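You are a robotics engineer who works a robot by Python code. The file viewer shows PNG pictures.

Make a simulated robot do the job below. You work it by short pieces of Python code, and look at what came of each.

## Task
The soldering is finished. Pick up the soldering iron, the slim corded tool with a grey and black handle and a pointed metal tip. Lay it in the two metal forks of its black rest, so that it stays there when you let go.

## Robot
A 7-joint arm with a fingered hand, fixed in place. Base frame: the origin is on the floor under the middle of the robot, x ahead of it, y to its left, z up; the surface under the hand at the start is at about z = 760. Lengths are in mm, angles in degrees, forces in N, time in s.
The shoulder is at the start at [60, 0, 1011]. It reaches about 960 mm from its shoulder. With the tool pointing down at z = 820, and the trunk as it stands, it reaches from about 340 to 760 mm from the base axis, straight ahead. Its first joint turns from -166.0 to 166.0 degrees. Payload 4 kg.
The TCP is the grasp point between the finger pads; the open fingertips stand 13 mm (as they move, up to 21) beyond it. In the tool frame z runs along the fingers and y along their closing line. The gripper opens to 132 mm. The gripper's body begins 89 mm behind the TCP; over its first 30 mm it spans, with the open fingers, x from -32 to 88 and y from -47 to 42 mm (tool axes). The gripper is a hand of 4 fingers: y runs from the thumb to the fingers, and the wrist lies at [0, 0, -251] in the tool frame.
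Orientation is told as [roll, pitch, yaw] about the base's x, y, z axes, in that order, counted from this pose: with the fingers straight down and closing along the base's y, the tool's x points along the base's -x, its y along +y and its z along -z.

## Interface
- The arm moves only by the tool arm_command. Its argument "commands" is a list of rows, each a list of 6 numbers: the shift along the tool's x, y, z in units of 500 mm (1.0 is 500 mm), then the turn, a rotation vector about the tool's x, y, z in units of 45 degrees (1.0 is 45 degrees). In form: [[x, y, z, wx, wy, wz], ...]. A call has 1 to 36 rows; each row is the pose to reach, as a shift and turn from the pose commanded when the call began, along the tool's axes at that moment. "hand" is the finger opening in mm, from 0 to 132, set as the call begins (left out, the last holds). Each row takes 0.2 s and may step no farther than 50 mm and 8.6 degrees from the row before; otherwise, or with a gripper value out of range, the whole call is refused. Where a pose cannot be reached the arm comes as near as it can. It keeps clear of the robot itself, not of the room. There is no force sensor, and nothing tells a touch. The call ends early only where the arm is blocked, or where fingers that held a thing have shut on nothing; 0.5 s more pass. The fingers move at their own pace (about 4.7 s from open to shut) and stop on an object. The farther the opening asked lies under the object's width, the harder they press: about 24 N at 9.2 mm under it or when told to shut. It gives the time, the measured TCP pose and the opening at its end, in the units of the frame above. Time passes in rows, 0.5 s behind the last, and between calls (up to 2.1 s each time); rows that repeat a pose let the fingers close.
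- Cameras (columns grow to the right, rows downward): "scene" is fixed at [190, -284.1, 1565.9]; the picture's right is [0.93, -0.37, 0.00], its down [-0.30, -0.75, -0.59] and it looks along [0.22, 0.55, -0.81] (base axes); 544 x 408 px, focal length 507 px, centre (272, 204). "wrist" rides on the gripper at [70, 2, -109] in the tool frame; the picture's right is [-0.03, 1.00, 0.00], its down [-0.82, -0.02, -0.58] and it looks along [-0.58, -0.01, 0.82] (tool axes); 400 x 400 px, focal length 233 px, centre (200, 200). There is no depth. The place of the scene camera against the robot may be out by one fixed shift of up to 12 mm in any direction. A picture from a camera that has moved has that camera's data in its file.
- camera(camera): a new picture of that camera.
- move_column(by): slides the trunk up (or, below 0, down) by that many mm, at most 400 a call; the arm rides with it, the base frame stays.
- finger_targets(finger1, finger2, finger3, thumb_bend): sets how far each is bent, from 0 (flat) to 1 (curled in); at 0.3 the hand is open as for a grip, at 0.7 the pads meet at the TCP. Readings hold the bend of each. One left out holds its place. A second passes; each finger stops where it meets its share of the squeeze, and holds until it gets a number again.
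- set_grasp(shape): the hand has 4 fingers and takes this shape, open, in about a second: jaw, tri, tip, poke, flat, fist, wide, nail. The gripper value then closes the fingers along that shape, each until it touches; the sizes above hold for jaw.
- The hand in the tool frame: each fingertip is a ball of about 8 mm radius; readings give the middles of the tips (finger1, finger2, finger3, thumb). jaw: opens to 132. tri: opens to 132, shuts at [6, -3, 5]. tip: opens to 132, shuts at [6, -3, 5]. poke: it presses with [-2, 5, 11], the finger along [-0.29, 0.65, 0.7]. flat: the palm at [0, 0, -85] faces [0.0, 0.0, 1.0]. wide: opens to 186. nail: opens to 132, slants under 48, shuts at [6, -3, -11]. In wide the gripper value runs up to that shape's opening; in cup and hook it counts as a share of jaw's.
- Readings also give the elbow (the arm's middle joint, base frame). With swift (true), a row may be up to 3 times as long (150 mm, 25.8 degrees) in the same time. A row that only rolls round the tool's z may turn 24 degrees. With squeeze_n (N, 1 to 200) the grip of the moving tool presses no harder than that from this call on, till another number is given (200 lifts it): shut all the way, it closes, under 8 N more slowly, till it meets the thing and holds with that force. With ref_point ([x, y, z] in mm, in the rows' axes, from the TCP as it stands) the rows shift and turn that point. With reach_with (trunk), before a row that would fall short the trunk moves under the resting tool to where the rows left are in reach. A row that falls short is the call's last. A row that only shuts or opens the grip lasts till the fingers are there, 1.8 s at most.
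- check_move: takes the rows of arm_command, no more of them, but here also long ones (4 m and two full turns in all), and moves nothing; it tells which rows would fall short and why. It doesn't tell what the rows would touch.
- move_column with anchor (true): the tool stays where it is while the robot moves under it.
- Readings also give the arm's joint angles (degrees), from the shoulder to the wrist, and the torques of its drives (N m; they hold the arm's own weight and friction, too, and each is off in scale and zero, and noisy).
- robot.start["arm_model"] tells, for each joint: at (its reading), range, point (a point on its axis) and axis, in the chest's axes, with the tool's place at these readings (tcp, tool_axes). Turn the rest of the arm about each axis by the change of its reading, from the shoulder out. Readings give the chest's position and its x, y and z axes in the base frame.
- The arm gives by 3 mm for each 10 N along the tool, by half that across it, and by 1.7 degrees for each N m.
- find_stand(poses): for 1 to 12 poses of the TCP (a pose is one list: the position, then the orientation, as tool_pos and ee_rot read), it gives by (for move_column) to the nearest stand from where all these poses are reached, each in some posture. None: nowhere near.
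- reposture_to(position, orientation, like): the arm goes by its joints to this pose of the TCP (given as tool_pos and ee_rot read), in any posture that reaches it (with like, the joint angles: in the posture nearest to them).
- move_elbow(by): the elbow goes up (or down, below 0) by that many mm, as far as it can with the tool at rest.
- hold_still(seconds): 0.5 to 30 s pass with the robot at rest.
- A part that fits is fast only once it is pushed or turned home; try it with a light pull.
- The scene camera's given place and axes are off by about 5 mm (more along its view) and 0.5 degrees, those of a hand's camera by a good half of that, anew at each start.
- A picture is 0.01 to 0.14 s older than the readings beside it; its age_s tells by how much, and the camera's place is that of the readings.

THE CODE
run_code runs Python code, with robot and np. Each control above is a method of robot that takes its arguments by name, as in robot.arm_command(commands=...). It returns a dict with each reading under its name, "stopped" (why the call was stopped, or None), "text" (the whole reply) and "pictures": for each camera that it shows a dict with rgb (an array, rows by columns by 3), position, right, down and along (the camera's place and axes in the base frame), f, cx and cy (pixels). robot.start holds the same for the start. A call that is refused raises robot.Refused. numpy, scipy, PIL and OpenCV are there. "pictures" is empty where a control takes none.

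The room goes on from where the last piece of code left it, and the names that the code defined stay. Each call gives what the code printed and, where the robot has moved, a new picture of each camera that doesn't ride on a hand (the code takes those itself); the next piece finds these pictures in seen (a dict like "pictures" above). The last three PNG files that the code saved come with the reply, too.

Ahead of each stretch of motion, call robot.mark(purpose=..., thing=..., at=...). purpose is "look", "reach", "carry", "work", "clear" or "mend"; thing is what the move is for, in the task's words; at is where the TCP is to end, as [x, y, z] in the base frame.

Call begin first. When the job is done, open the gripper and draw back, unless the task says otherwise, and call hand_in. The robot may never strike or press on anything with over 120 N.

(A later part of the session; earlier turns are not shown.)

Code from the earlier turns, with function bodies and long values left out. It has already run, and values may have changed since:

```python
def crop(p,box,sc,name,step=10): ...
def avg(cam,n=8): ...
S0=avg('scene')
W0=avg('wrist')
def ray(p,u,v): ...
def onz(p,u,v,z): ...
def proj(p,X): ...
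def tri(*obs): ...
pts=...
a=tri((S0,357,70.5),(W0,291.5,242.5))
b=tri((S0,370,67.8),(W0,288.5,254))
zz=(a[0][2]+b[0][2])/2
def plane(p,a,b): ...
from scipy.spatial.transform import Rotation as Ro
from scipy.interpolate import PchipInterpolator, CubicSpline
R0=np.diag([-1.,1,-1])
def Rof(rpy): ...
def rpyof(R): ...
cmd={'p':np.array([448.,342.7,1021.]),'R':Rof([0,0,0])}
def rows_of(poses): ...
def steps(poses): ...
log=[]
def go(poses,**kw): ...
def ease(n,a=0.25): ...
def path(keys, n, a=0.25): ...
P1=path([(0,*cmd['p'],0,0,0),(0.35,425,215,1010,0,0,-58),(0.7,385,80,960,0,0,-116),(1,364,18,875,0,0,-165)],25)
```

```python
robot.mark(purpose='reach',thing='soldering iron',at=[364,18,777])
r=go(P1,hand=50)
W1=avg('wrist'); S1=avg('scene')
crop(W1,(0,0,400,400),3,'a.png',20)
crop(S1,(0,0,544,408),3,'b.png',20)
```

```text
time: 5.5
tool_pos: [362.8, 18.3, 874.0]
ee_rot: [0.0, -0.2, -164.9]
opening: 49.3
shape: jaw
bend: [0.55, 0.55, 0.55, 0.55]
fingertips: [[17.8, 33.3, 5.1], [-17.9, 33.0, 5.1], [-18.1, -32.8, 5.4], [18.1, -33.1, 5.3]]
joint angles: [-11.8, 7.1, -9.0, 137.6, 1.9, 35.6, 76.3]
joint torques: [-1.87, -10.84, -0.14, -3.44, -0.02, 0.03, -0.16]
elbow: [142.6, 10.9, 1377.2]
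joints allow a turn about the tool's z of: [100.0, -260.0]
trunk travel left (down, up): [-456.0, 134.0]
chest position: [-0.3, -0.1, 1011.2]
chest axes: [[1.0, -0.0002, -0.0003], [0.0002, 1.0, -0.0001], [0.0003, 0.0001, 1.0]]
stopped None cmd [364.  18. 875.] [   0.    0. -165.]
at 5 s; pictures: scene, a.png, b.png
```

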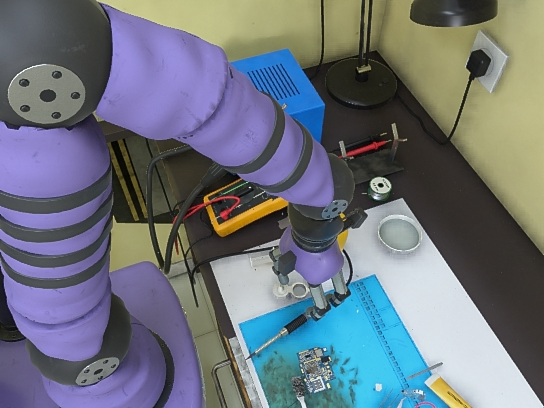

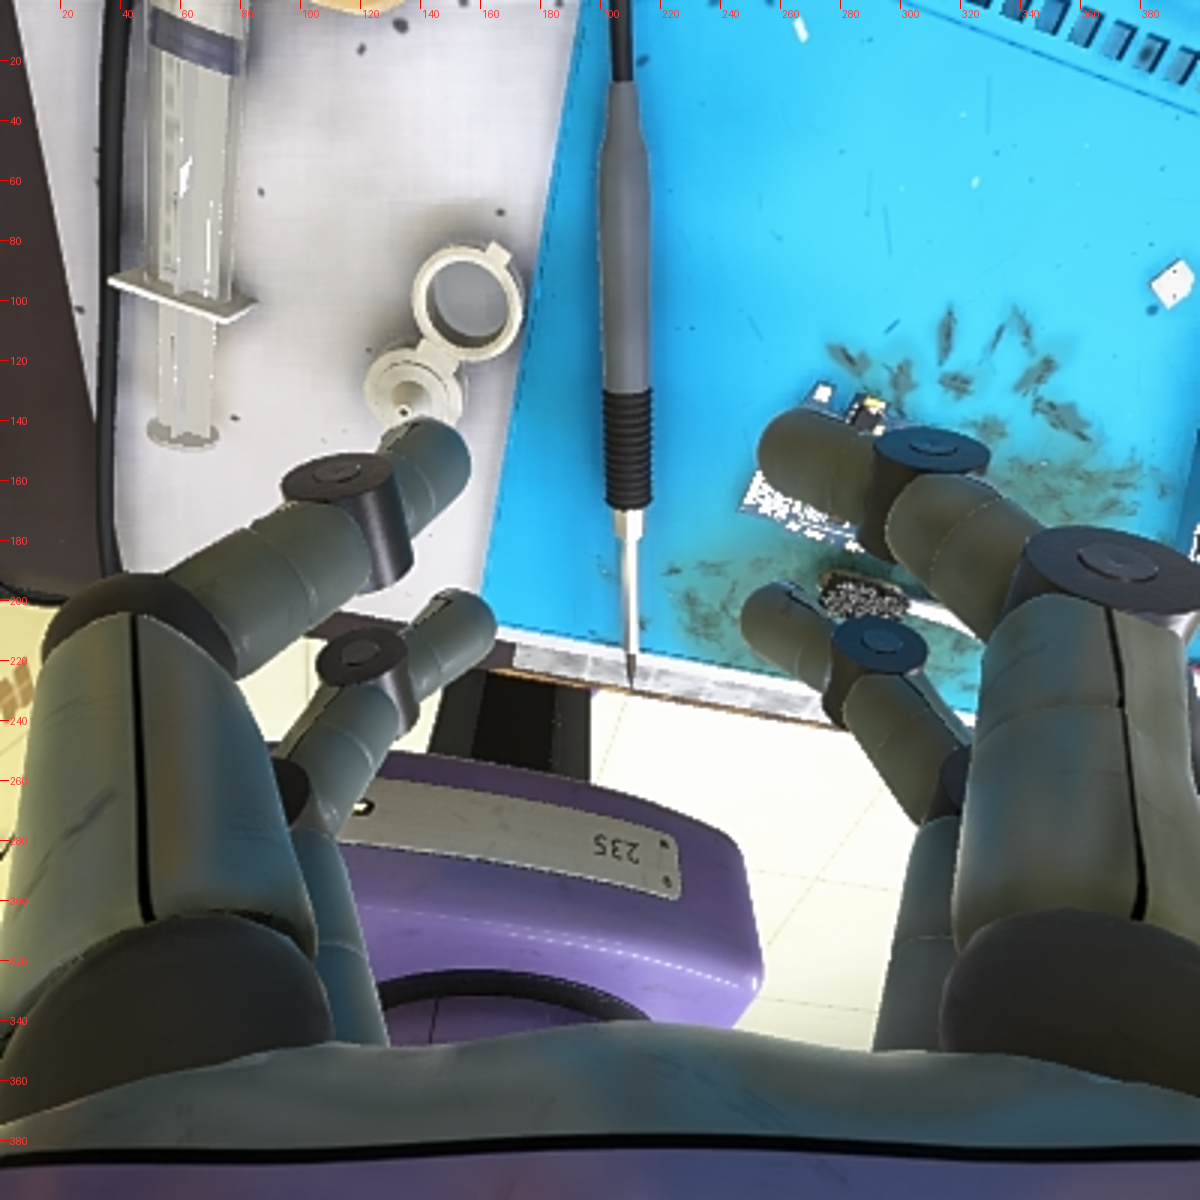

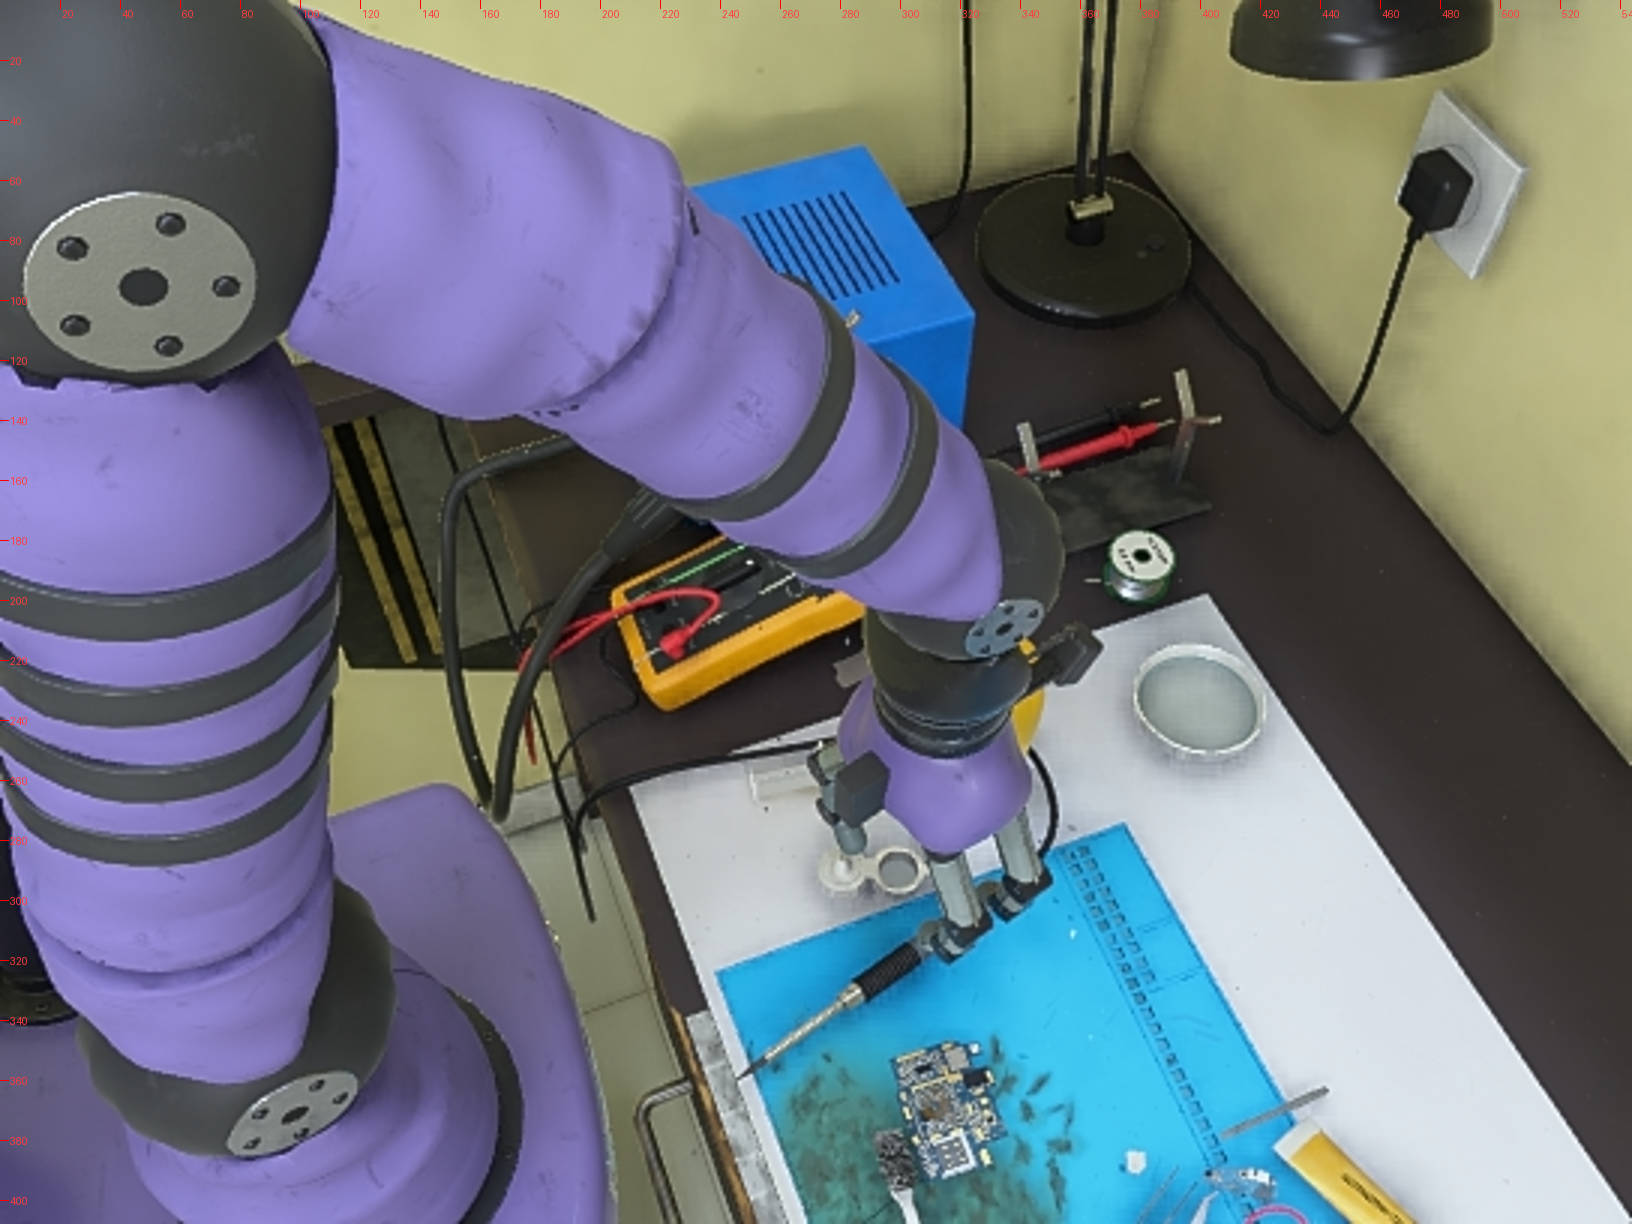

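```python
specs={'s1':(313.8,238.2),'s2':(322.8,270.3),'s3':(317.3,267.5),'s4':(330.3,275.5),'s5':(312.3,290.4),'s6':(255.4,269.6),'s7':(292.5,262.4),'s8':(340.7,296.3),'s9':(357.5,311.3)}
for k,a in specs.items():
    X=onz(S0,*a,760.5); print(k,X.round(1),proj(W0,X).round(1),proj(W1,X).round(1))
crop(W1,(0,0,180,160),7,'a.png')
crop(W1,(170,0,300,130),9,'b.png')
crop(W1,(140,115,300,240),8,'c.png')
```

```text
s1 [452.6 161.5 760.5] [ 78.9 101.5] [ 20.1 -61.6]
s2 [439.2  93.4 760.5] [29.8 93.1] [125.1  -2.7]
s3 [432.4 102.2 760.5] [33.8 87.9] [112.3   5.4]
s4 [447.2  78.9 760.5] [22.6 99.2] [146.3 -10.6]
s5 [405.2  64.1 760.5] [-2.1 67.1] [158.9  61.4]
s6 [327.2 139.7 760.5] [ 26.  -10.2] [ 70.2 130.8]
s7 [395.  128.5 760.5] [40.8 57.1] [78.  53.7]
s8 [446.3  35.4 760.5] [-6.5 99.4] [205.    9.4]
s9 [ 4.605e+02 -4.000e-01  7.605e+02] [-24.6 110. ] [2.574e+02 1.000e-01]
at 5 s; pictures: a.png, b.png, c.png
```

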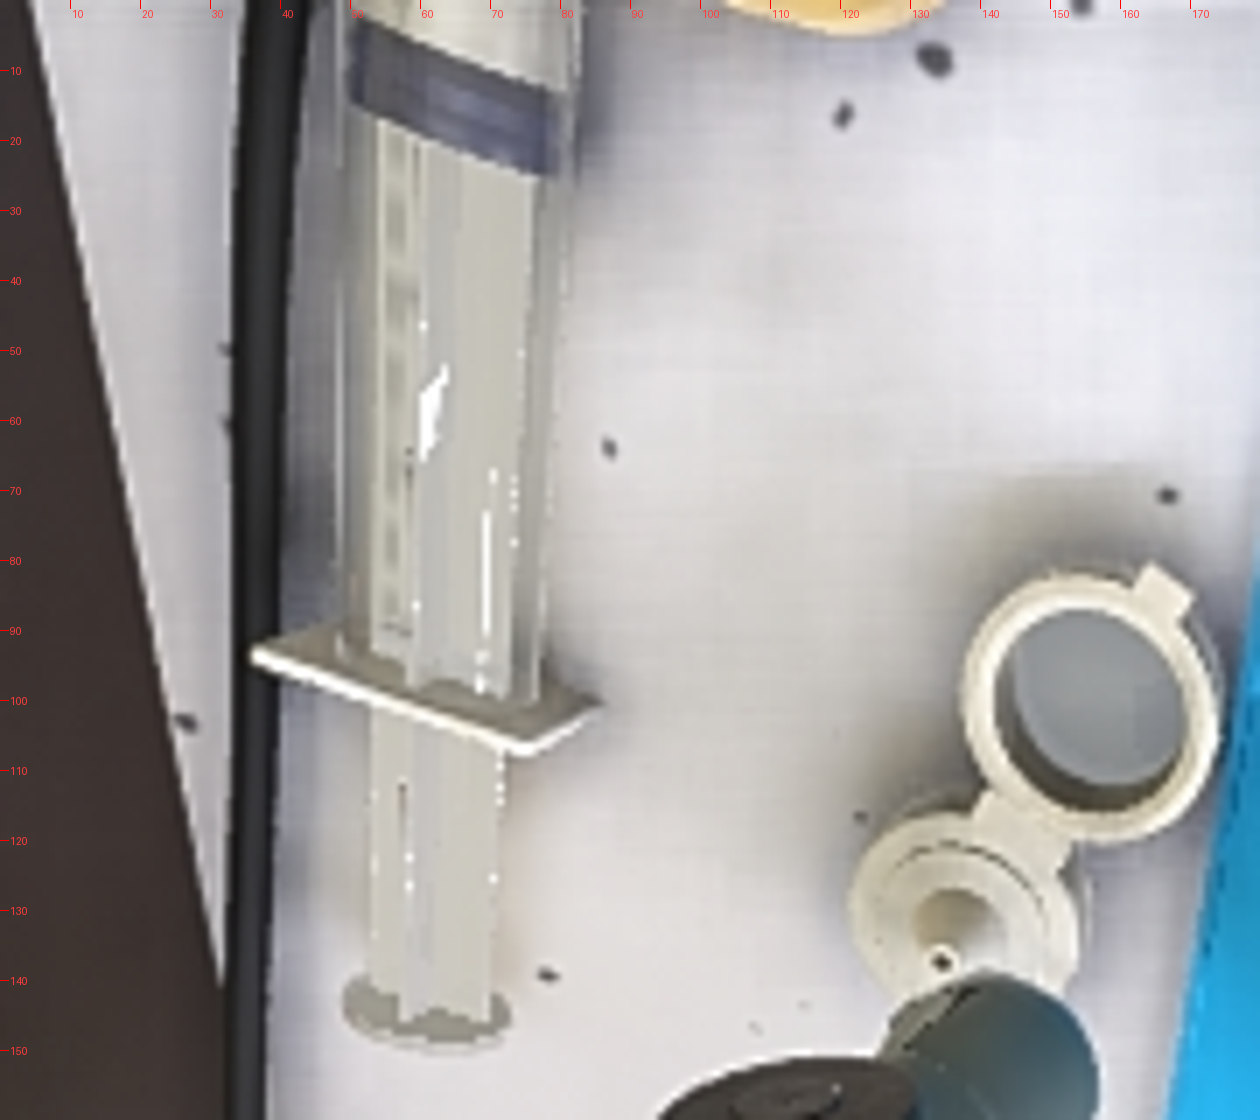

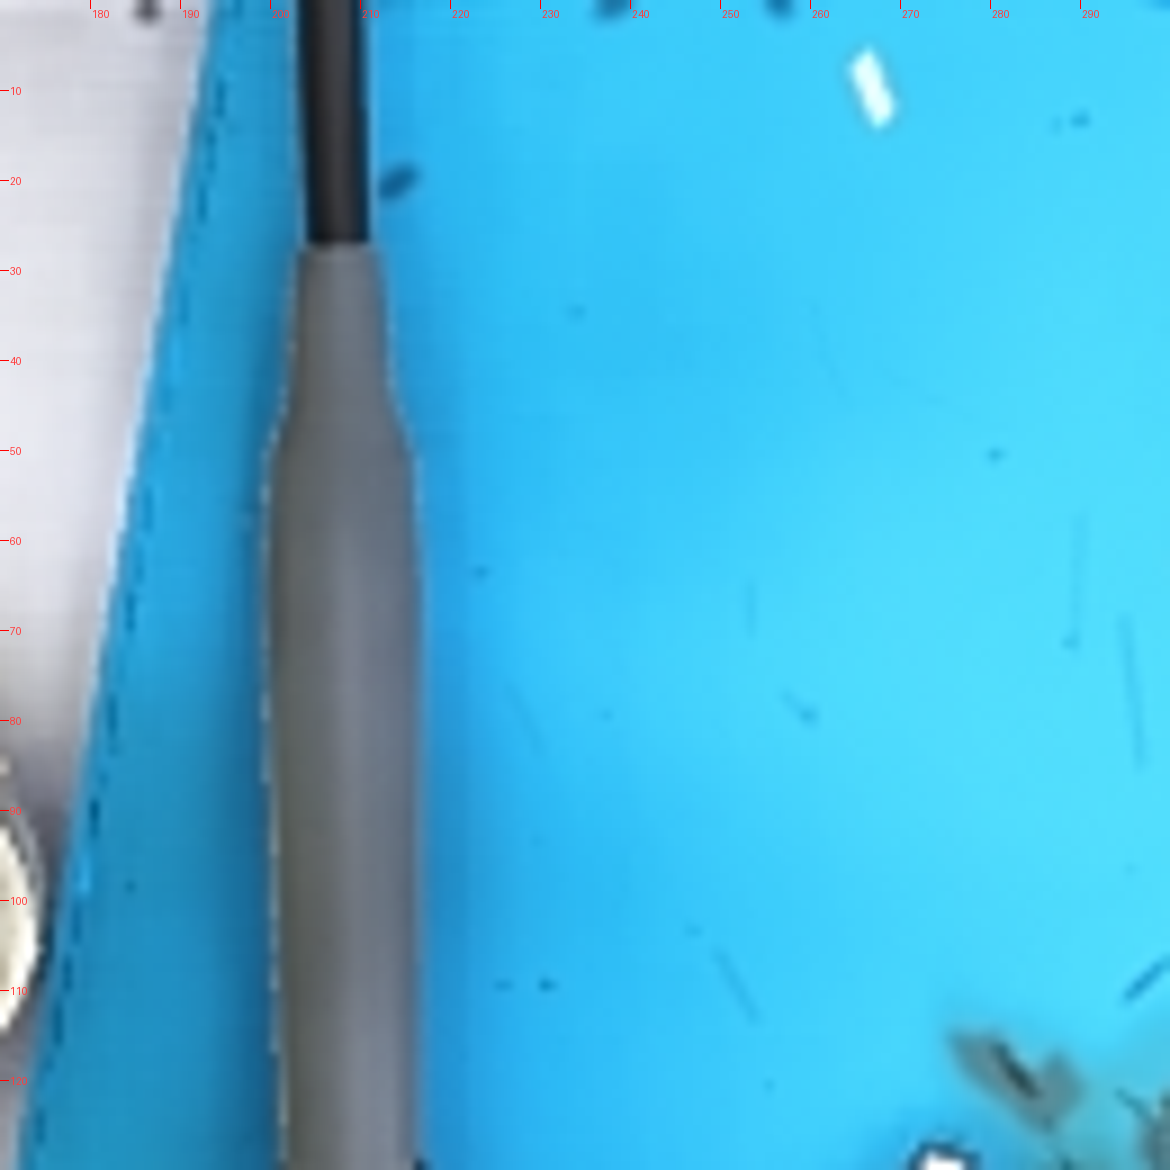

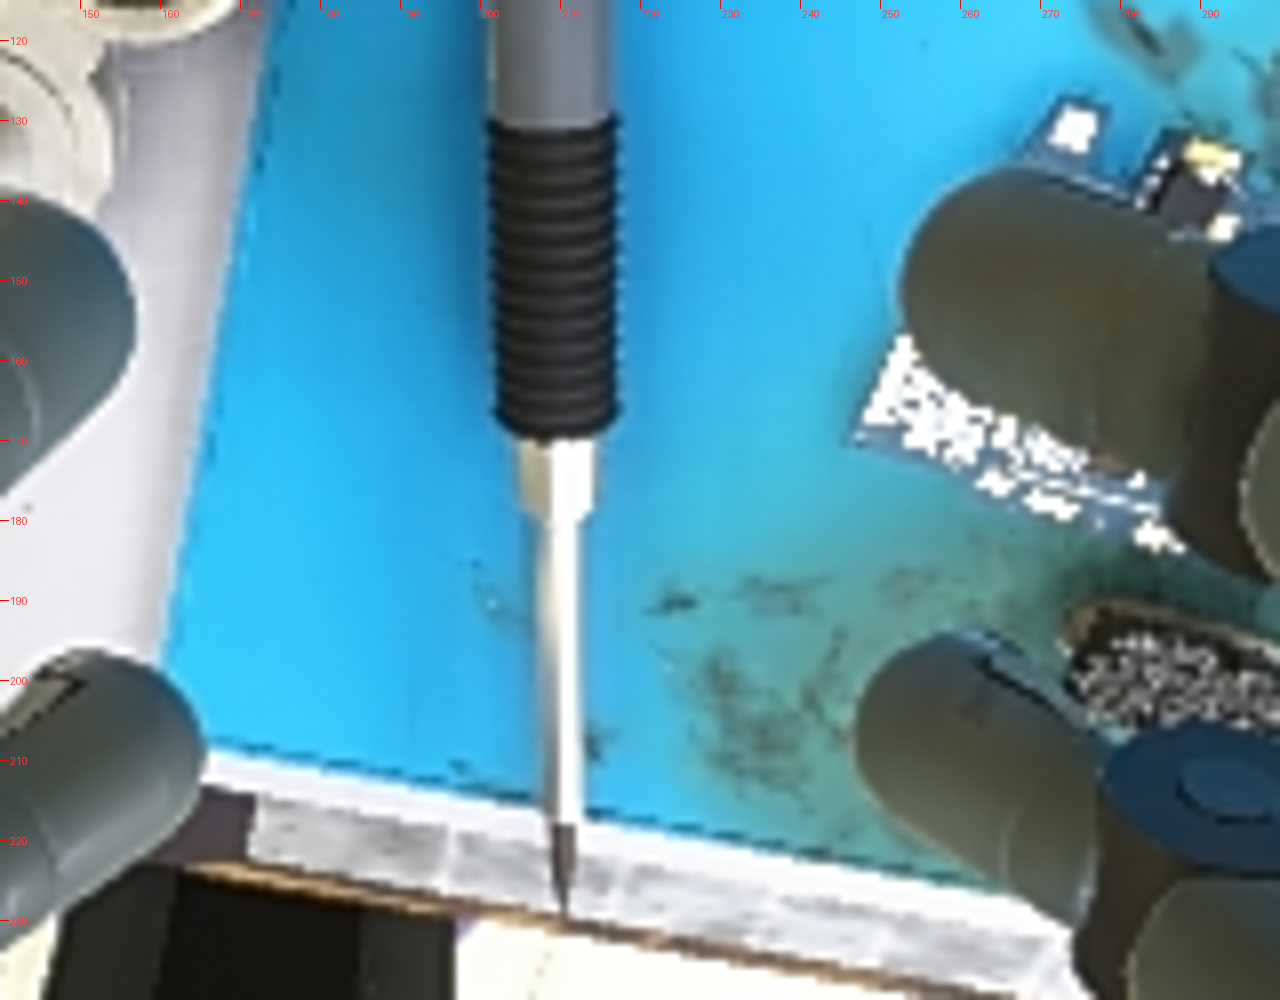

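```python
from scipy.optimize import least_squares
views={'S0':(S0,None),'W0':(W0,robot.start),'W1':(W1,log[0])}
obs={k:{'S0':a,'W0':b} for k,(a,b) in pts.items()}
obs.update({'s1':{'S0':specs['s1'],'W0':(75.1,94)},'s2':{'S0':specs['s2'],'W0':(25.3,86),'W1':(133.5,8.5)},'s3':{'S0':specs['s3'],'W0':(29.4,80.9),'W1':(120.5,16.5)},
's5':{'S0':specs['s5'],'W1':(166.8,70.8)},'s6':{'S0':specs['s6'],'W1':(78.2,139.3)},'s7':{'S0':specs['s7'],'W1':(87,64)},'s8':{'S0':specs['s8'],'W1':(214.2,20.2)},'s9':{'S0':specs['s9'],'W1':(267,9.8)},
's10':{'S0':(259.4,246.3),'W0':(63.3,3),'W1':(26.4,103.1)},
'tip':{'S0':(245.5,360),'W1':(210.5,229.8)},'bar_end':{'S0':(255.2,353),'W1':(210.3,217.3)},'collar':{'S0':(281,334.3),'W1':(209.6,178.3)},'black0':{'S0':(286.5,330.3),'W1':(209.5,167)},'black1':{'S0':(305,317),'W1':(209,129.3)},'end':{'S0':(338.3,293.2),'W1':(207.5,27.3)},
'pcbw':{'S0':(324.8,349.5),'W1':(274.3,131)},'lampbtn':{'S0':(384.5,81.5),'W0':(269.7,253.5)}})
tipobs=[('W1',[17.8,33.3,5.1],(268,151.3)),('W1',[-17.9,33,5.1],(260,207)),('W1',[-18.1,-32.8,5.4],(152.5,209)),('W1',[18.1,-33.1,5.3],(141,154.7))]
def corr(p,r,x):
    q=dict(p); A=np.array([p['right'],p['down'],p['along']]).T
    if r is None: dp=x[:3]; dR=Ro.from_rotvec(x[3:6],degrees=True).as_matrix()
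    else:
        Rt=Rof(r['ee_rot']); dp=Rt@x[6:9]; dR=Ro.from_rotvec(Rt@x[9:12],degrees=True).as_matrix()
    A=dR@A; q['position']=p['position']+dp; q['right'],q['down'],q['along']=A.T; return q
flat=['s1','s2','s3','s5','s6','s7','s10','paper']
def BA(usetips=True):
    names=list(obs); X0=np.array([tri(*[(views[v][0],*uv) for v,uv in obs[k].items()])[0] for k in names])
    wv=[v for v in views if views[v][1] is not None]
    def cams(x):
        C={v:corr(p,r,x) for v,(p,r) in views.items()}
        for i,v in enumerate(wv):
            C[v]=corr(C[v],None,x[12+6*i:18+6*i])
        return C
    n0=12+6*len(wv)
    def res(x):
        C=cams(x); X=x[n0:].reshape(-1,3); e=[x[:3]/9,x[3:6]/.5,x[6:9]/3,x[9:12]/.35,x[12:n0]/np.tile([.4,.4,.4,.08,.08,.08],len(wv))]
        for k,P in zip(names,X):
            for v,uv in obs[k].items(): e.append((proj(C[v],P)-uv)/.5)
        if usetips:
            for v,t,uv in tipobs:
                p,r=views[v]; e.append((proj(corr(p,r,x),np.array(r['tool_pos'])+Rof(r['ee_rot'])@t)-uv)/1.2)
        z=np.array([X[names.index(k),2] for k in flat]); e.append((z-z.mean())/.3)
        return np.concatenate(e)
    s=least_squares(res,np.r_[np.zeros(n0),X0.ravel()],loss='soft_l1')
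    sd=np.sqrt(np.diag(np.linalg.inv(s.jac.T@s.jac)))
    print('cost',s.cost,'x',s.x[:12].round(2),'sd',sd[:12].round(2))
    return s.x,cams(s.x),dict(zip(names,s.x[n0:].reshape(-1,3))),dict(zip(names,sd[n0:].reshape(-1,3)))
for ut in (False,True):
    xb,C,PT,SD=BA(ut)
    for k in PT: print(k,PT[k].round(1),SD[k].round(1))
```

```text
cost 9.433571746774252 x [-3.85 -8.05  6.79  0.03  0.15  0.33 -0.43 -1.16  0.62  0.45 -0.36  0.11] sd [4.84 5.44 6.78 0.29 0.3  0.33 1.58 2.2  3.03 0.33 0.27 0.31]
nearV [558.9 272.5 825.9] [1.9 1.5 4.3]
farV [673.  272.4 832.2] [2.9 2.  4.4]
near+y [559.8 295.8 845.4] [1.9 1.6 4.2]
near-y [559.1 249.5 846.8] [1.8 1.4 4.1]
far+y [675.  295.9 851.6] [2.9 2.1 4.2]
far-y [673.8 248.7 852.7] [2.8 1.9 4.2]
base near -y [539.5 241.  769. ] [2.  1.4 4.7]
base near +y [540.  302.  768.9] [1.9 1.6 4.8]
base far -y [686.1 240.6 769.9] [3.  2.  4.9]
spool [610.9 208.2 787.6] [2.2 1.6 4.5]
paper [648.9 179.4 764.3] [2.4 1.8 4.4]
red tip [702.  319.7 771.9] [3.4 2.4 5.1]
black tip [703.4 342.6 770.3] [3.3 2.5 4.9]
mat corner [515.   46.2 765. ] [1.6 1.7 4.7]
nozzle [456.9 334.2 941.3] [1.5 1.6 3.9]
s1 [444.4 156.5 764.4] [0.9 1.  4.4]
s2 [431.8  88.4 764.4] [0.9 1.1 4.4]
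s3 [425.1  97.4 764.3] [0.8 1.  4.4]
s5 [398.   58.8 764.3] [1.  1.3 4.4]
s6 [319.2 134.  764.4] [1.1 1.  4.4]
s7 [387.5 122.9 764.3] [0.8 0.9 4.4]
s8 [439.   29.7 765.6] [1.1 1.6 4.7]
s9 [453.7  -5.9 764.9] [1.4 1.9 4.4]
s10 [343.2 177.1 764.4] [0.8 0.8 4.3]
tip [245.9 -19.2 777.3] [2.  2.1 4. ]
bar_end [264.3 -14.  776.7] [1.8 2.1 4. ]
collar [3.143e+02 1.000e-01 7.766e+02] [1.5 1.9 4.1]
black0 [325.8   3.4 775. ] [1.4 1.8 4.1]
black1 [363.   13.6 776.2] [1.2 1.7 4.2]
end [433.7  33.4 774.7] [1.1 1.6 4.7]
pcbw [372.9 -47.  767.4] [1.5 2.2 4.1]
lampbtn [771.  480.9 784.1] [4.6 3.7 5.2]
cost 10.001689285753038 x [-4.58 -8.16  6.67  0.04  0.19  0.21 -0.95 -1.05  1.33  0.44 -0.33  0.25] sd [4.8  4.65 4.85 0.29 0.28 0.28 0.87 0.82 0.94 0.27 0.22 0.25]
nearV [559.1 272.2 824.9] [1.6 1.2 2.6]
farV [673.3 271.8 831.2] [2.3 1.6 2.7]
near+y [560.1 295.5 844.5] [1.6 1.2 2.4]
near-y [559.4 249.2 845.9] [1.4 1.1 2.3]
far+y [675.4 295.4 850.7] [2.3 1.6 2.5]
far-y [674.1 248.1 851.6] [2.1 1.6 2.5]
base near -y [539.7 240.7 768. ] [1.7 1.3 3. ]
base near +y [540.3 301.7 767.9] [1.7 1.4 3.1]
base far -y [686.3 240.  768.8] [2.4 1.8 3.3]
spool [611.  207.8 786.5] [1.7 1.4 2.8]
paper [649.  178.8 763.3] [1.8 1.6 2.6]
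red tip [702.5 319.1 770.8] [2.9 2.  3.6]
black tip [703.8 342.  769.3] [2.9 2.  3.3]
mat corner [514.7  45.8 763.8] [1.2 1.2 3.2]
nozzle [457.4 334.1 940.5] [1.2 0.7 2.3]
s1 [444.3 156.3 763.3] [0.8 0.9 2.6]
s2 [431.6  88.2 763.3] [0.6 0.7 2.6]
s3 [424.8  97.2 763.3] [0.6 0.7 2.6]
s5 [397.7  58.6 763.3] [0.7 0.7 2.6]
s6 [318.9 134.2 763.3] [1.  0.8 2.6]
s7 [387.3 122.9 763.3] [0.6 0.7 2.6]
s8 [438.7  29.4 764.6] [0.8 0.9 3.3]
s9 [453.3  -6.2 763.9] [0.9 1.2 2.9]
s10 [343.1 177.2 763.3] [0.7 0.8 2.6]
tip [245.3 -19.  776.3] [1.7 1.2 2.2]
bar_end [263.7 -13.9 775.7] [1.6 1.1 2.2]
collar [3.138e+02 1.000e-01 7.757e+02] [1.3 1.  2.4]
black0 [325.3   3.3 774.1] [1.2 1.  2.4]
black1 [362.5  13.5 775.2] [1.  0.9 2.6]
end [433.4  33.2 773.7] [0.7 0.9 3.3]
pcbw [372.3 -47.2 766.4] [1.1 1.4 2.4]
lampbtn [771.7 480.2 783.2] [4.2 3.  3.8]
at 5 s; pictures: none, as the robot has not moved
```

```python
u=np.array([np.cos(np.radians(15.5)),np.sin(np.radians(15.5)),0]); nrm=np.array([-u[1],u[0],0])
G=PT['black1']-8*u
J=tri((C['S0'],299.4,290),(C['W1'],155.7,101.2));print('jar',J,(J[0]-G)@u,(J[0]-G)@nrm)
P2=path([(0,*cmd['p'],0,0,-165),(0.7,G[0]+1.8,G[1]+.3,824,0,0,-164.6),(1,G[0]+1,G[1]-.2,802,0,0,-164.5)],6,.45)
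print(steps(P2))
r=go(P2,hand=28)
W2=avg('wrist'); S2=avg('scene')
crop(W2,(0,0,400,400),3,'a.png',20)
crop(S2,(220,200,400,380),6,'b.png',20)
c2=corr(W2,r,xb)
for k in PT: 
    q=proj(c2,PT[k])
    if (q>0).all() and (q<400).all(): print(k,q.round(1))
```

```text
jar (array([374.4,  63.4, 773.1]), [0.0, 0.0]) 32.796226281843296 44.93452514352918
(np.float64(18.01515759938793), np.float64(0.13539482072653708))
time: 7.0
tool_pos: [355.4, 10.1, 801.1]
ee_rot: [0.0, -0.2, -164.8]
opening: 28.6
shape: jaw
bend: [0.62, 0.62, 0.62, 0.62]
fingertips: [[18.1, 21.6, 4.6], [-18.5, 21.4, 5.0], [-17.7, -22.3, 4.7], [17.8, -21.9, 5.8]]
joint angles: [-8.6, 18.0, -7.3, 142.3, 6.5, 20.1, 70.4]
joint torques: [-1.26, -12.93, -0.11, -1.96, 0.15, -0.09, -0.23]
elbow: [208.0, 20.5, 1349.9]
joints allow a turn about the tool's z of: [160.0, -320.0]
trunk travel left (down, up): [-456.0, 134.0]
chest position: [-0.4, -0.2, 1011.2]
chest axes: [[1.0, -0.0002, -0.0003], [0.0002, 1.0, 0.0], [0.0003, 0.0, 1.0]]
stopped None cmd [355.8  11.1 802. ] [   0.     0.  -164.5]
s5 [138.9  70.7]
s6 [ 21.  166.5]
s7 [17.  60.4]
tip [207.2 277.7]
bar_end [206.7 263.8]
collar [205.3 218.4]
black0 [204.8 204.2]
black1 [203.5 155.5]
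pcbw [296.5 156.5]
at 7 s; pictures: scene, a.png, b.png
```

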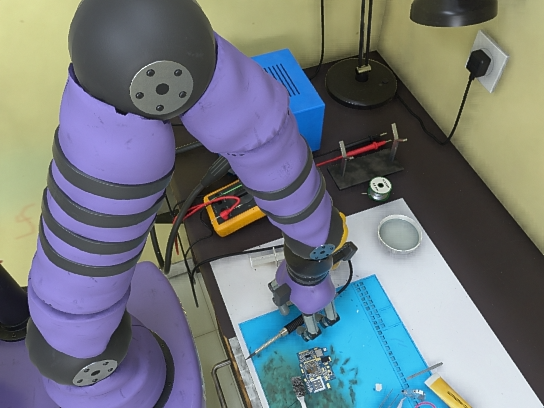

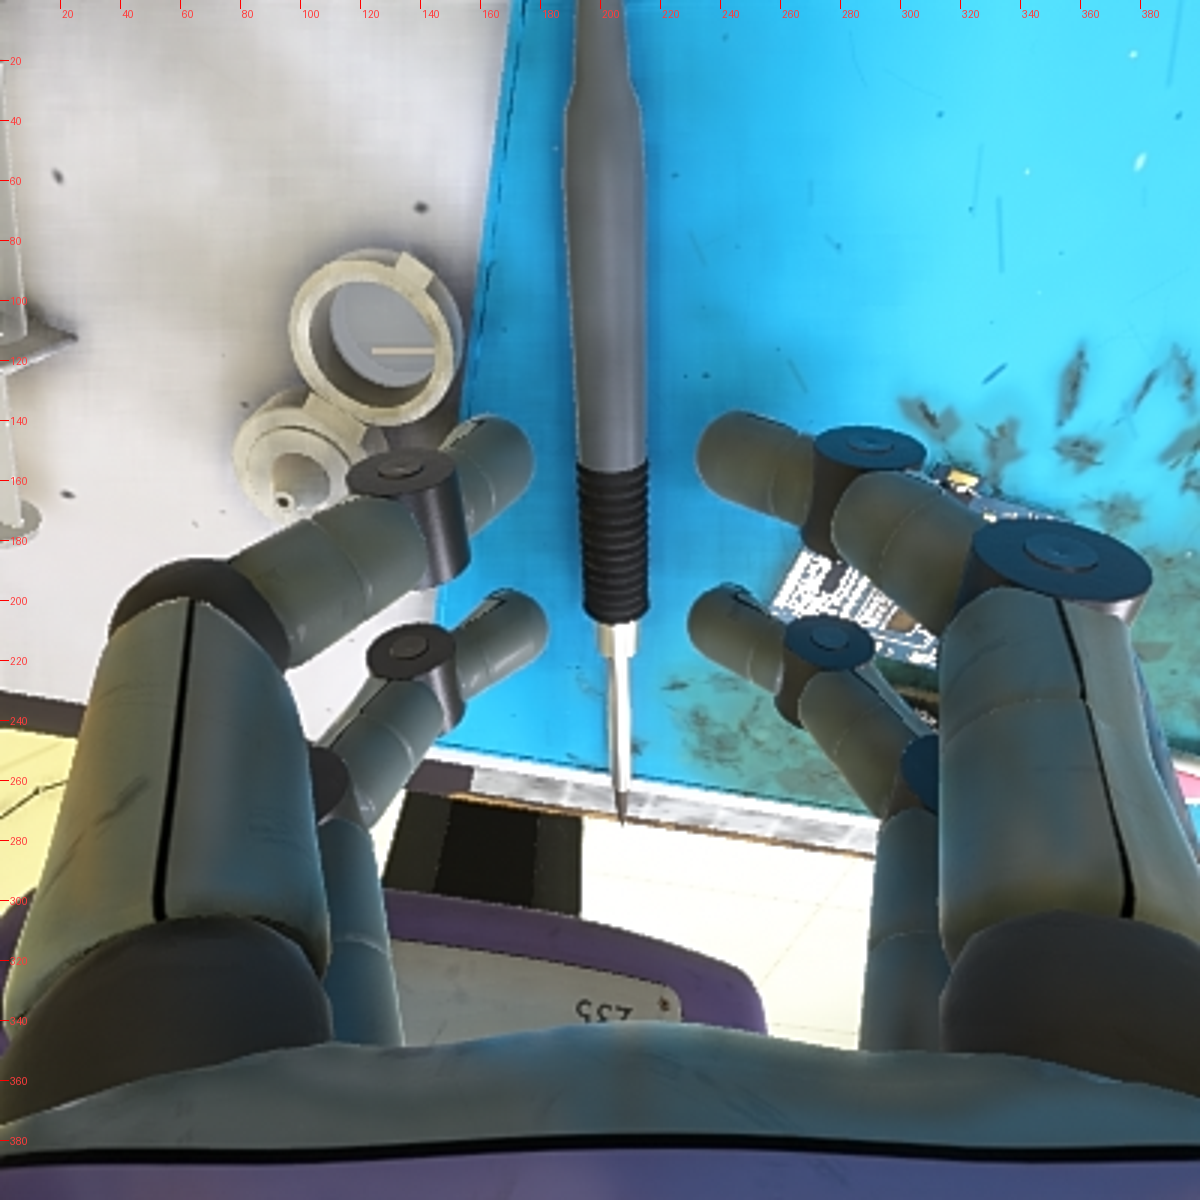

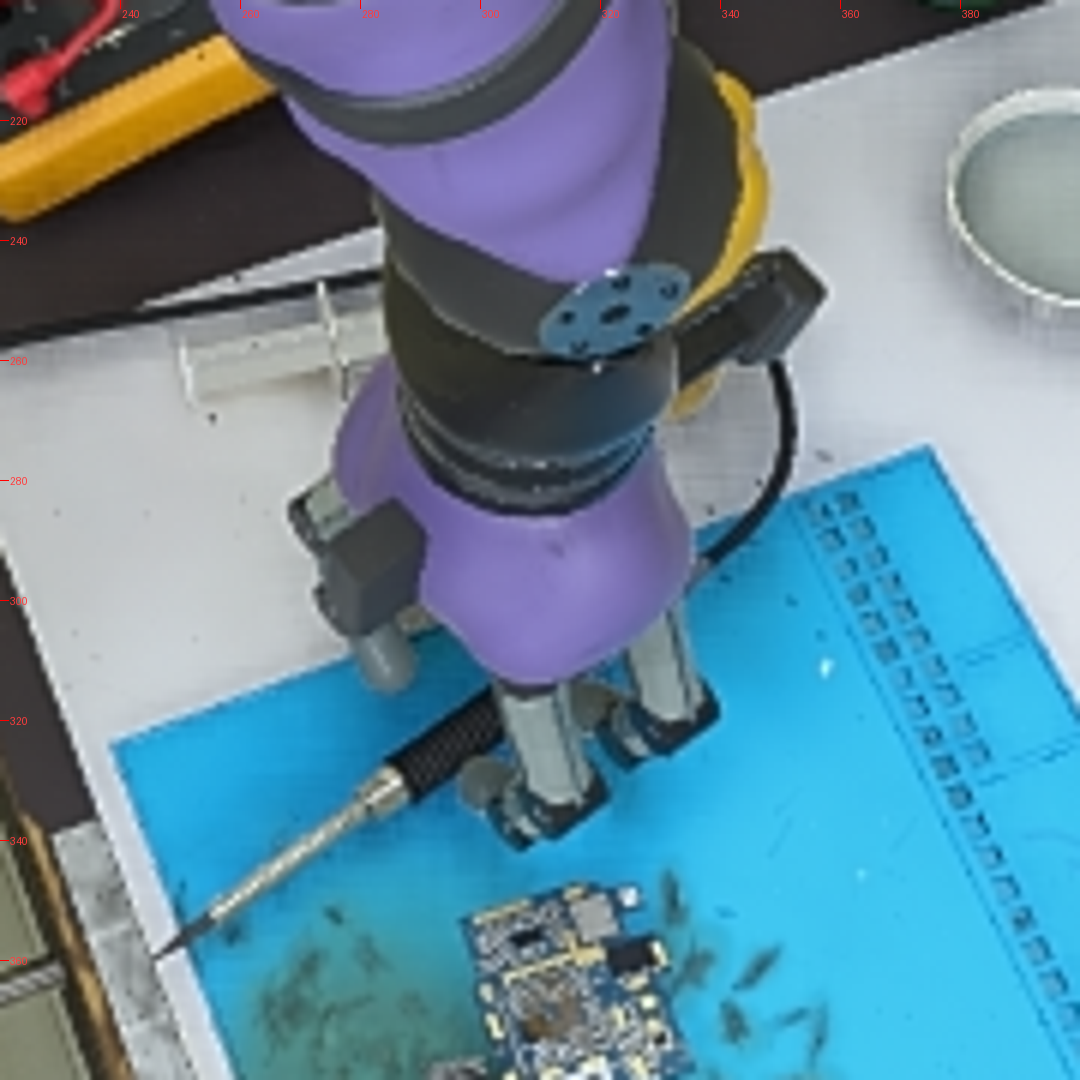

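```python
import cv2
crop(W2,(150,120,290,290),7,'a.png')
# track mat features from W1 to W2 via plane warp
def Hom(a,b,z):
    g=np.array([[60,40],[340,40],[340,220],[60,220]],float)
    return cv2.getPerspectiveTransform((g-.5).astype(np.float32),(np.array([proj(b,onz(a,*q,z)) for q in g])-.5).astype(np.float32))
H=Hom(C['W1'],c2,763)
g1=cv2.cvtColor(W1['rgb'],cv2.COLOR_RGB2GRAY); g2=cv2.cvtColor(W2['rgb'],cv2.COLOR_RGB2GRAY)
g1w=cv2.warpPerspective(g1,H,(400,400),flags=cv2.INTER_CUBIC)
def track(uv,h=7,s=6):
    q=H@np.array([uv[0]-.5,uv[1]-.5,1]); q=q[:2]/q[2]; x,y=np.round(q).astype(int)
    T=g1w[y-h:y+h+1,x-h:x+h+1]; I=g2[y-h-s:y+h+s+1,x-h-s:x+h+s+1]
    m=cv2.matchTemplate(I,T,cv2.TM_CCOEFF_NORMED); j,i=np.unravel_index(m.argmax(),m.shape)
    f=lambda a,b,c:(a-c)/(2*(a-2*b+c))
    return q+.5+[i-s+f(*m[j,i-1:i+2]),j-s+f(*m[j-1:j+2,i])],m.max()
new={'m1':(280.5,50.5),'m2':(230.8,109.5),'m3':(297.5,108.5),'m4':(325,60.5),'m5':(316,110),'m6':(318,127),'m7':(283,119),'m8':(224.5,190),'m9':(259.7,79.5),'m10':(345,125),'m11':(223.4,63.6)}
for k in ['s5','s6','s7']: obs[k]['W2']=tuple(track(obs[k]['W1'])[0])
for k,uv in new.items():
    try:
        q,sc=track(uv); print(k,q.round(1),round(float(sc),2))
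        if sc>.8: obs[k]={'W1':uv,'W2':tuple(q)}
    except Exception as e: print(k,'x')
views['W2']=(W2,log[1])
obs['tip']['W2']=(207.5,275.7);obs['black1']['W2']=(204,154.5);obs['black0']['W2']=(205.2,203);obs['collar']['W2']=(205.7,216.7)
xb,C,PT,SD=BA()
for k in PT: print(k,PT[k].round(1),SD[k].round(1))
```

```text
m1 [313.3  38.1] 0.85
m2 [235.5 125.3] 0.26
m3 [331.5 124.2] 0.96
m4 [379.8  53.8] 0.96
m5 [358.4 126.4] 0.99
m6 [358.7 149.2] 0.97
m7 [309.4 138. ] 0.95
m8 [225.7 228.2] 0.96
m9 [279.3  82.4] 0.83
m10 x
m11 [224.   58.6] 0.93
cost 12.509747916656906 x [ -5.22 -10.51   8.35   0.06   0.2    0.23  -1.18  -1.45   1.42   0.24
  -0.27   0.22] sd [4.61 4.27 4.66 0.3  0.28 0.26 0.82 0.7  0.93 0.21 0.21 0.23]
nearV [559.9 272.8 823.3] [1.5 1.1 2.3]
farV [674.6 272.5 829.4] [2.  1.5 2.5]
near+y [560.8 296.2 843. ] [1.5 1.1 2.2]
near-y [560.1 249.7 844.3] [1.3 1.1 2.1]
far+y [676.6 296.1 849.1] [2.1 1.5 2.3]
far-y [675.4 248.6 850. ] [1.9 1.5 2.2]
base near -y [540.4 241.4 765.8] [1.7 1.2 2.6]
base near +y [541.  302.6 765.8] [1.6 1.2 2.7]
base far -y [687.8 240.7 766.5] [2.1 1.7 2.9]
spool [612.1 208.3 784.4] [1.5 1.3 2.4]
paper [650.3 179.3 760.8] [1.5 1.5 1.9]
red tip [704.  320.2 768.6] [2.7 1.8 3.3]
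black tip [705.4 343.2 767.1] [2.6 1.8 3. ]
mat corner [515.5  45.7 761.1] [1.  1.2 2.4]
nozzle [457.7 334.5 939.9] [1.2 0.7 2.3]
s1 [444.7 156.6 760.9] [0.8 0.9 1.9]
s2 [431.9  88.3 760.9] [0.5 0.6 1.9]
s3 [425.1  97.3 760.9] [0.5 0.6 1.9]
s5 [397.8  58.3 760.9] [0.6 0.5 1.9]
s6 [318.6 134.4 760.9] [0.8 0.7 1.9]
s7 [387.4 123.  760.8] [0.5 0.6 1.9]
s8 [439.1  28.9 762.3] [0.7 0.7 2.9]
s9 [453.9  -7.  761.9] [0.8 0.9 2.5]
s10 [342.9 177.6 760.9] [0.6 0.7 1.9]
tip [244.6 -19.8 774. ] [1.4 0.8 1.7]
bar_end [263.1 -14.7 773.9] [1.4 0.9 1.9]
collar [ 3.134e+02 -6.000e-01  7.737e+02] [1.1 0.7 1.8]
black0 [325.    2.7 772.4] [1.1 0.7 1.8]
black1 [362.3  12.9 773.7] [0.9 0.6 2.1]
end [433.7  32.8 771.5] [0.7 0.7 2.8]
pcbw [372.3 -48.2 764.7] [1. 1. 2.]
lampbtn [773.5 482.1 781.4] [4.  2.7 3.6]
m1 [433.  -27.1 762.8] [0.8 1.8 4.7]
m3 [395.5 -61.4 761.4] [1.1 2.4 4.2]
m4 [435.1 -65.3 761.9] [0.9 2.  3.3]
m5 [398.4 -77.8 762.5] [1.1 2.4 3.6]
m6 [384.9 -87.9 762. ] [1.3 2.5 3.5]
m7 [383.5 -53.7 759.1] [1.4 2.4 4.7]
m8 [296.2 -22.6 762.5] [2.8 1.3 3.8]
m9 [410.  -18.6 764. ] [1.  2.3 7.5]
m11 [412.9  13.3 749.8] [ 2.4  3.8 36.7]
at 7 s; pictures: a.png
```

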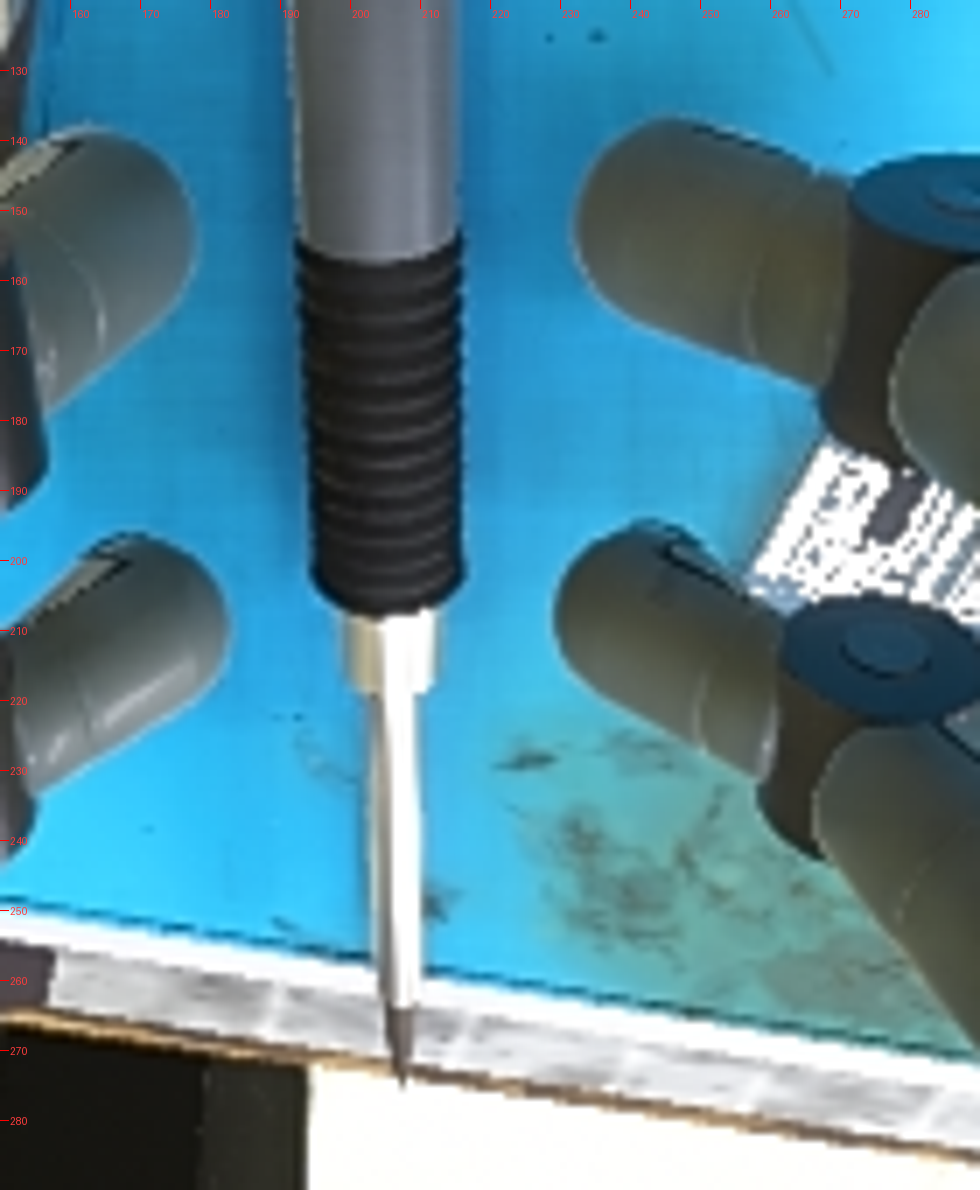

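```python
G=PT['black1']-8*u
P3=path([(0,*cmd['p'],0,0,-164.5),(1,G[0]+.6,G[1]+.6,776,0,0,-164.3)],4,.5)
r=go(P3)
W3=avg('wrist',4)
r=go([P3[-1]],hand=0,squeeze_n=16)
W4=avg('wrist'); S4=avg('scene')
crop(W3,(100,80,300,320),4,'a.png',20)
crop(W4,(0,0,400,400),3,'b.png',20)
```

```text
time: 8.0
tool_pos: [355.0, 10.2, 778.3]
ee_rot: [-0.2, 0.0, -164.4]
opening: 29.6
shape: jaw
bend: [0.61, 0.62, 0.62, 0.61]
fingertips: [[18.1, 21.6, 4.6], [-18.5, 21.4, 5.0], [-17.7, -22.3, 4.7], [17.3, -20.8, 6.0]]
joint angles: [-7.0, 22.3, -5.5, 142.9, 8.1, 15.2, 68.5]
joint torques: [-1.26, -9.61, 0.35, -1.24, 0.21, -0.15, -0.23]
elbow: [235.0, 14.6, 1337.7]
joints allow a turn about the tool's z of: [170.0, -320.0]
trunk travel left (down, up): [-456.0, 134.0]
chest position: [-0.5, 1.5, 1011.5]
chest axes: [[1.0, -0.0002, 0.0005], [0.0002, 1.0, 0.0], [-0.0005, 0.0, 1.0]]
stopped None cmd [355.2  11.4 776. ] [   0.     0.  -164.3]
time: 9.9
tool_pos: [355.5, 10.4, 778.4]
ee_rot: [-0.1, -0.1, -164.3]
opening: 9.9
shape: jaw
bend: [0.68, 0.66, 0.68, 0.67]
fingertips: [[17.3, 11.9, 4.0], [-18.7, 13.9, 4.3], [-18.0, -12.1, 5.1], [18.3, -12.2, 5.3]]
joint angles: [-7.1, 22.2, -5.5, 142.8, 8.0, 15.3, 68.5]
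joint torques: [-1.19, -10.5, 0.25, -0.74, 0.18, -0.22, -0.2]
elbow: [235.0, 14.6, 1337.7]
joints allow a turn about the tool's z of: [170.0, -320.0]
trunk travel left (down, up): [-456.0, 134.0]
chest position: [-0.2, 1.5, 1011.2]
chest axes: [[1.0, -0.0002, 0.0002], [0.0002, 1.0, 0.0], [-0.0002, 0.0, 1.0]]
stopped None cmd [355.2  11.4 776. ] [   0.     0.  -164.3]
at 10 s; pictures: scene, a.png, b.png
```

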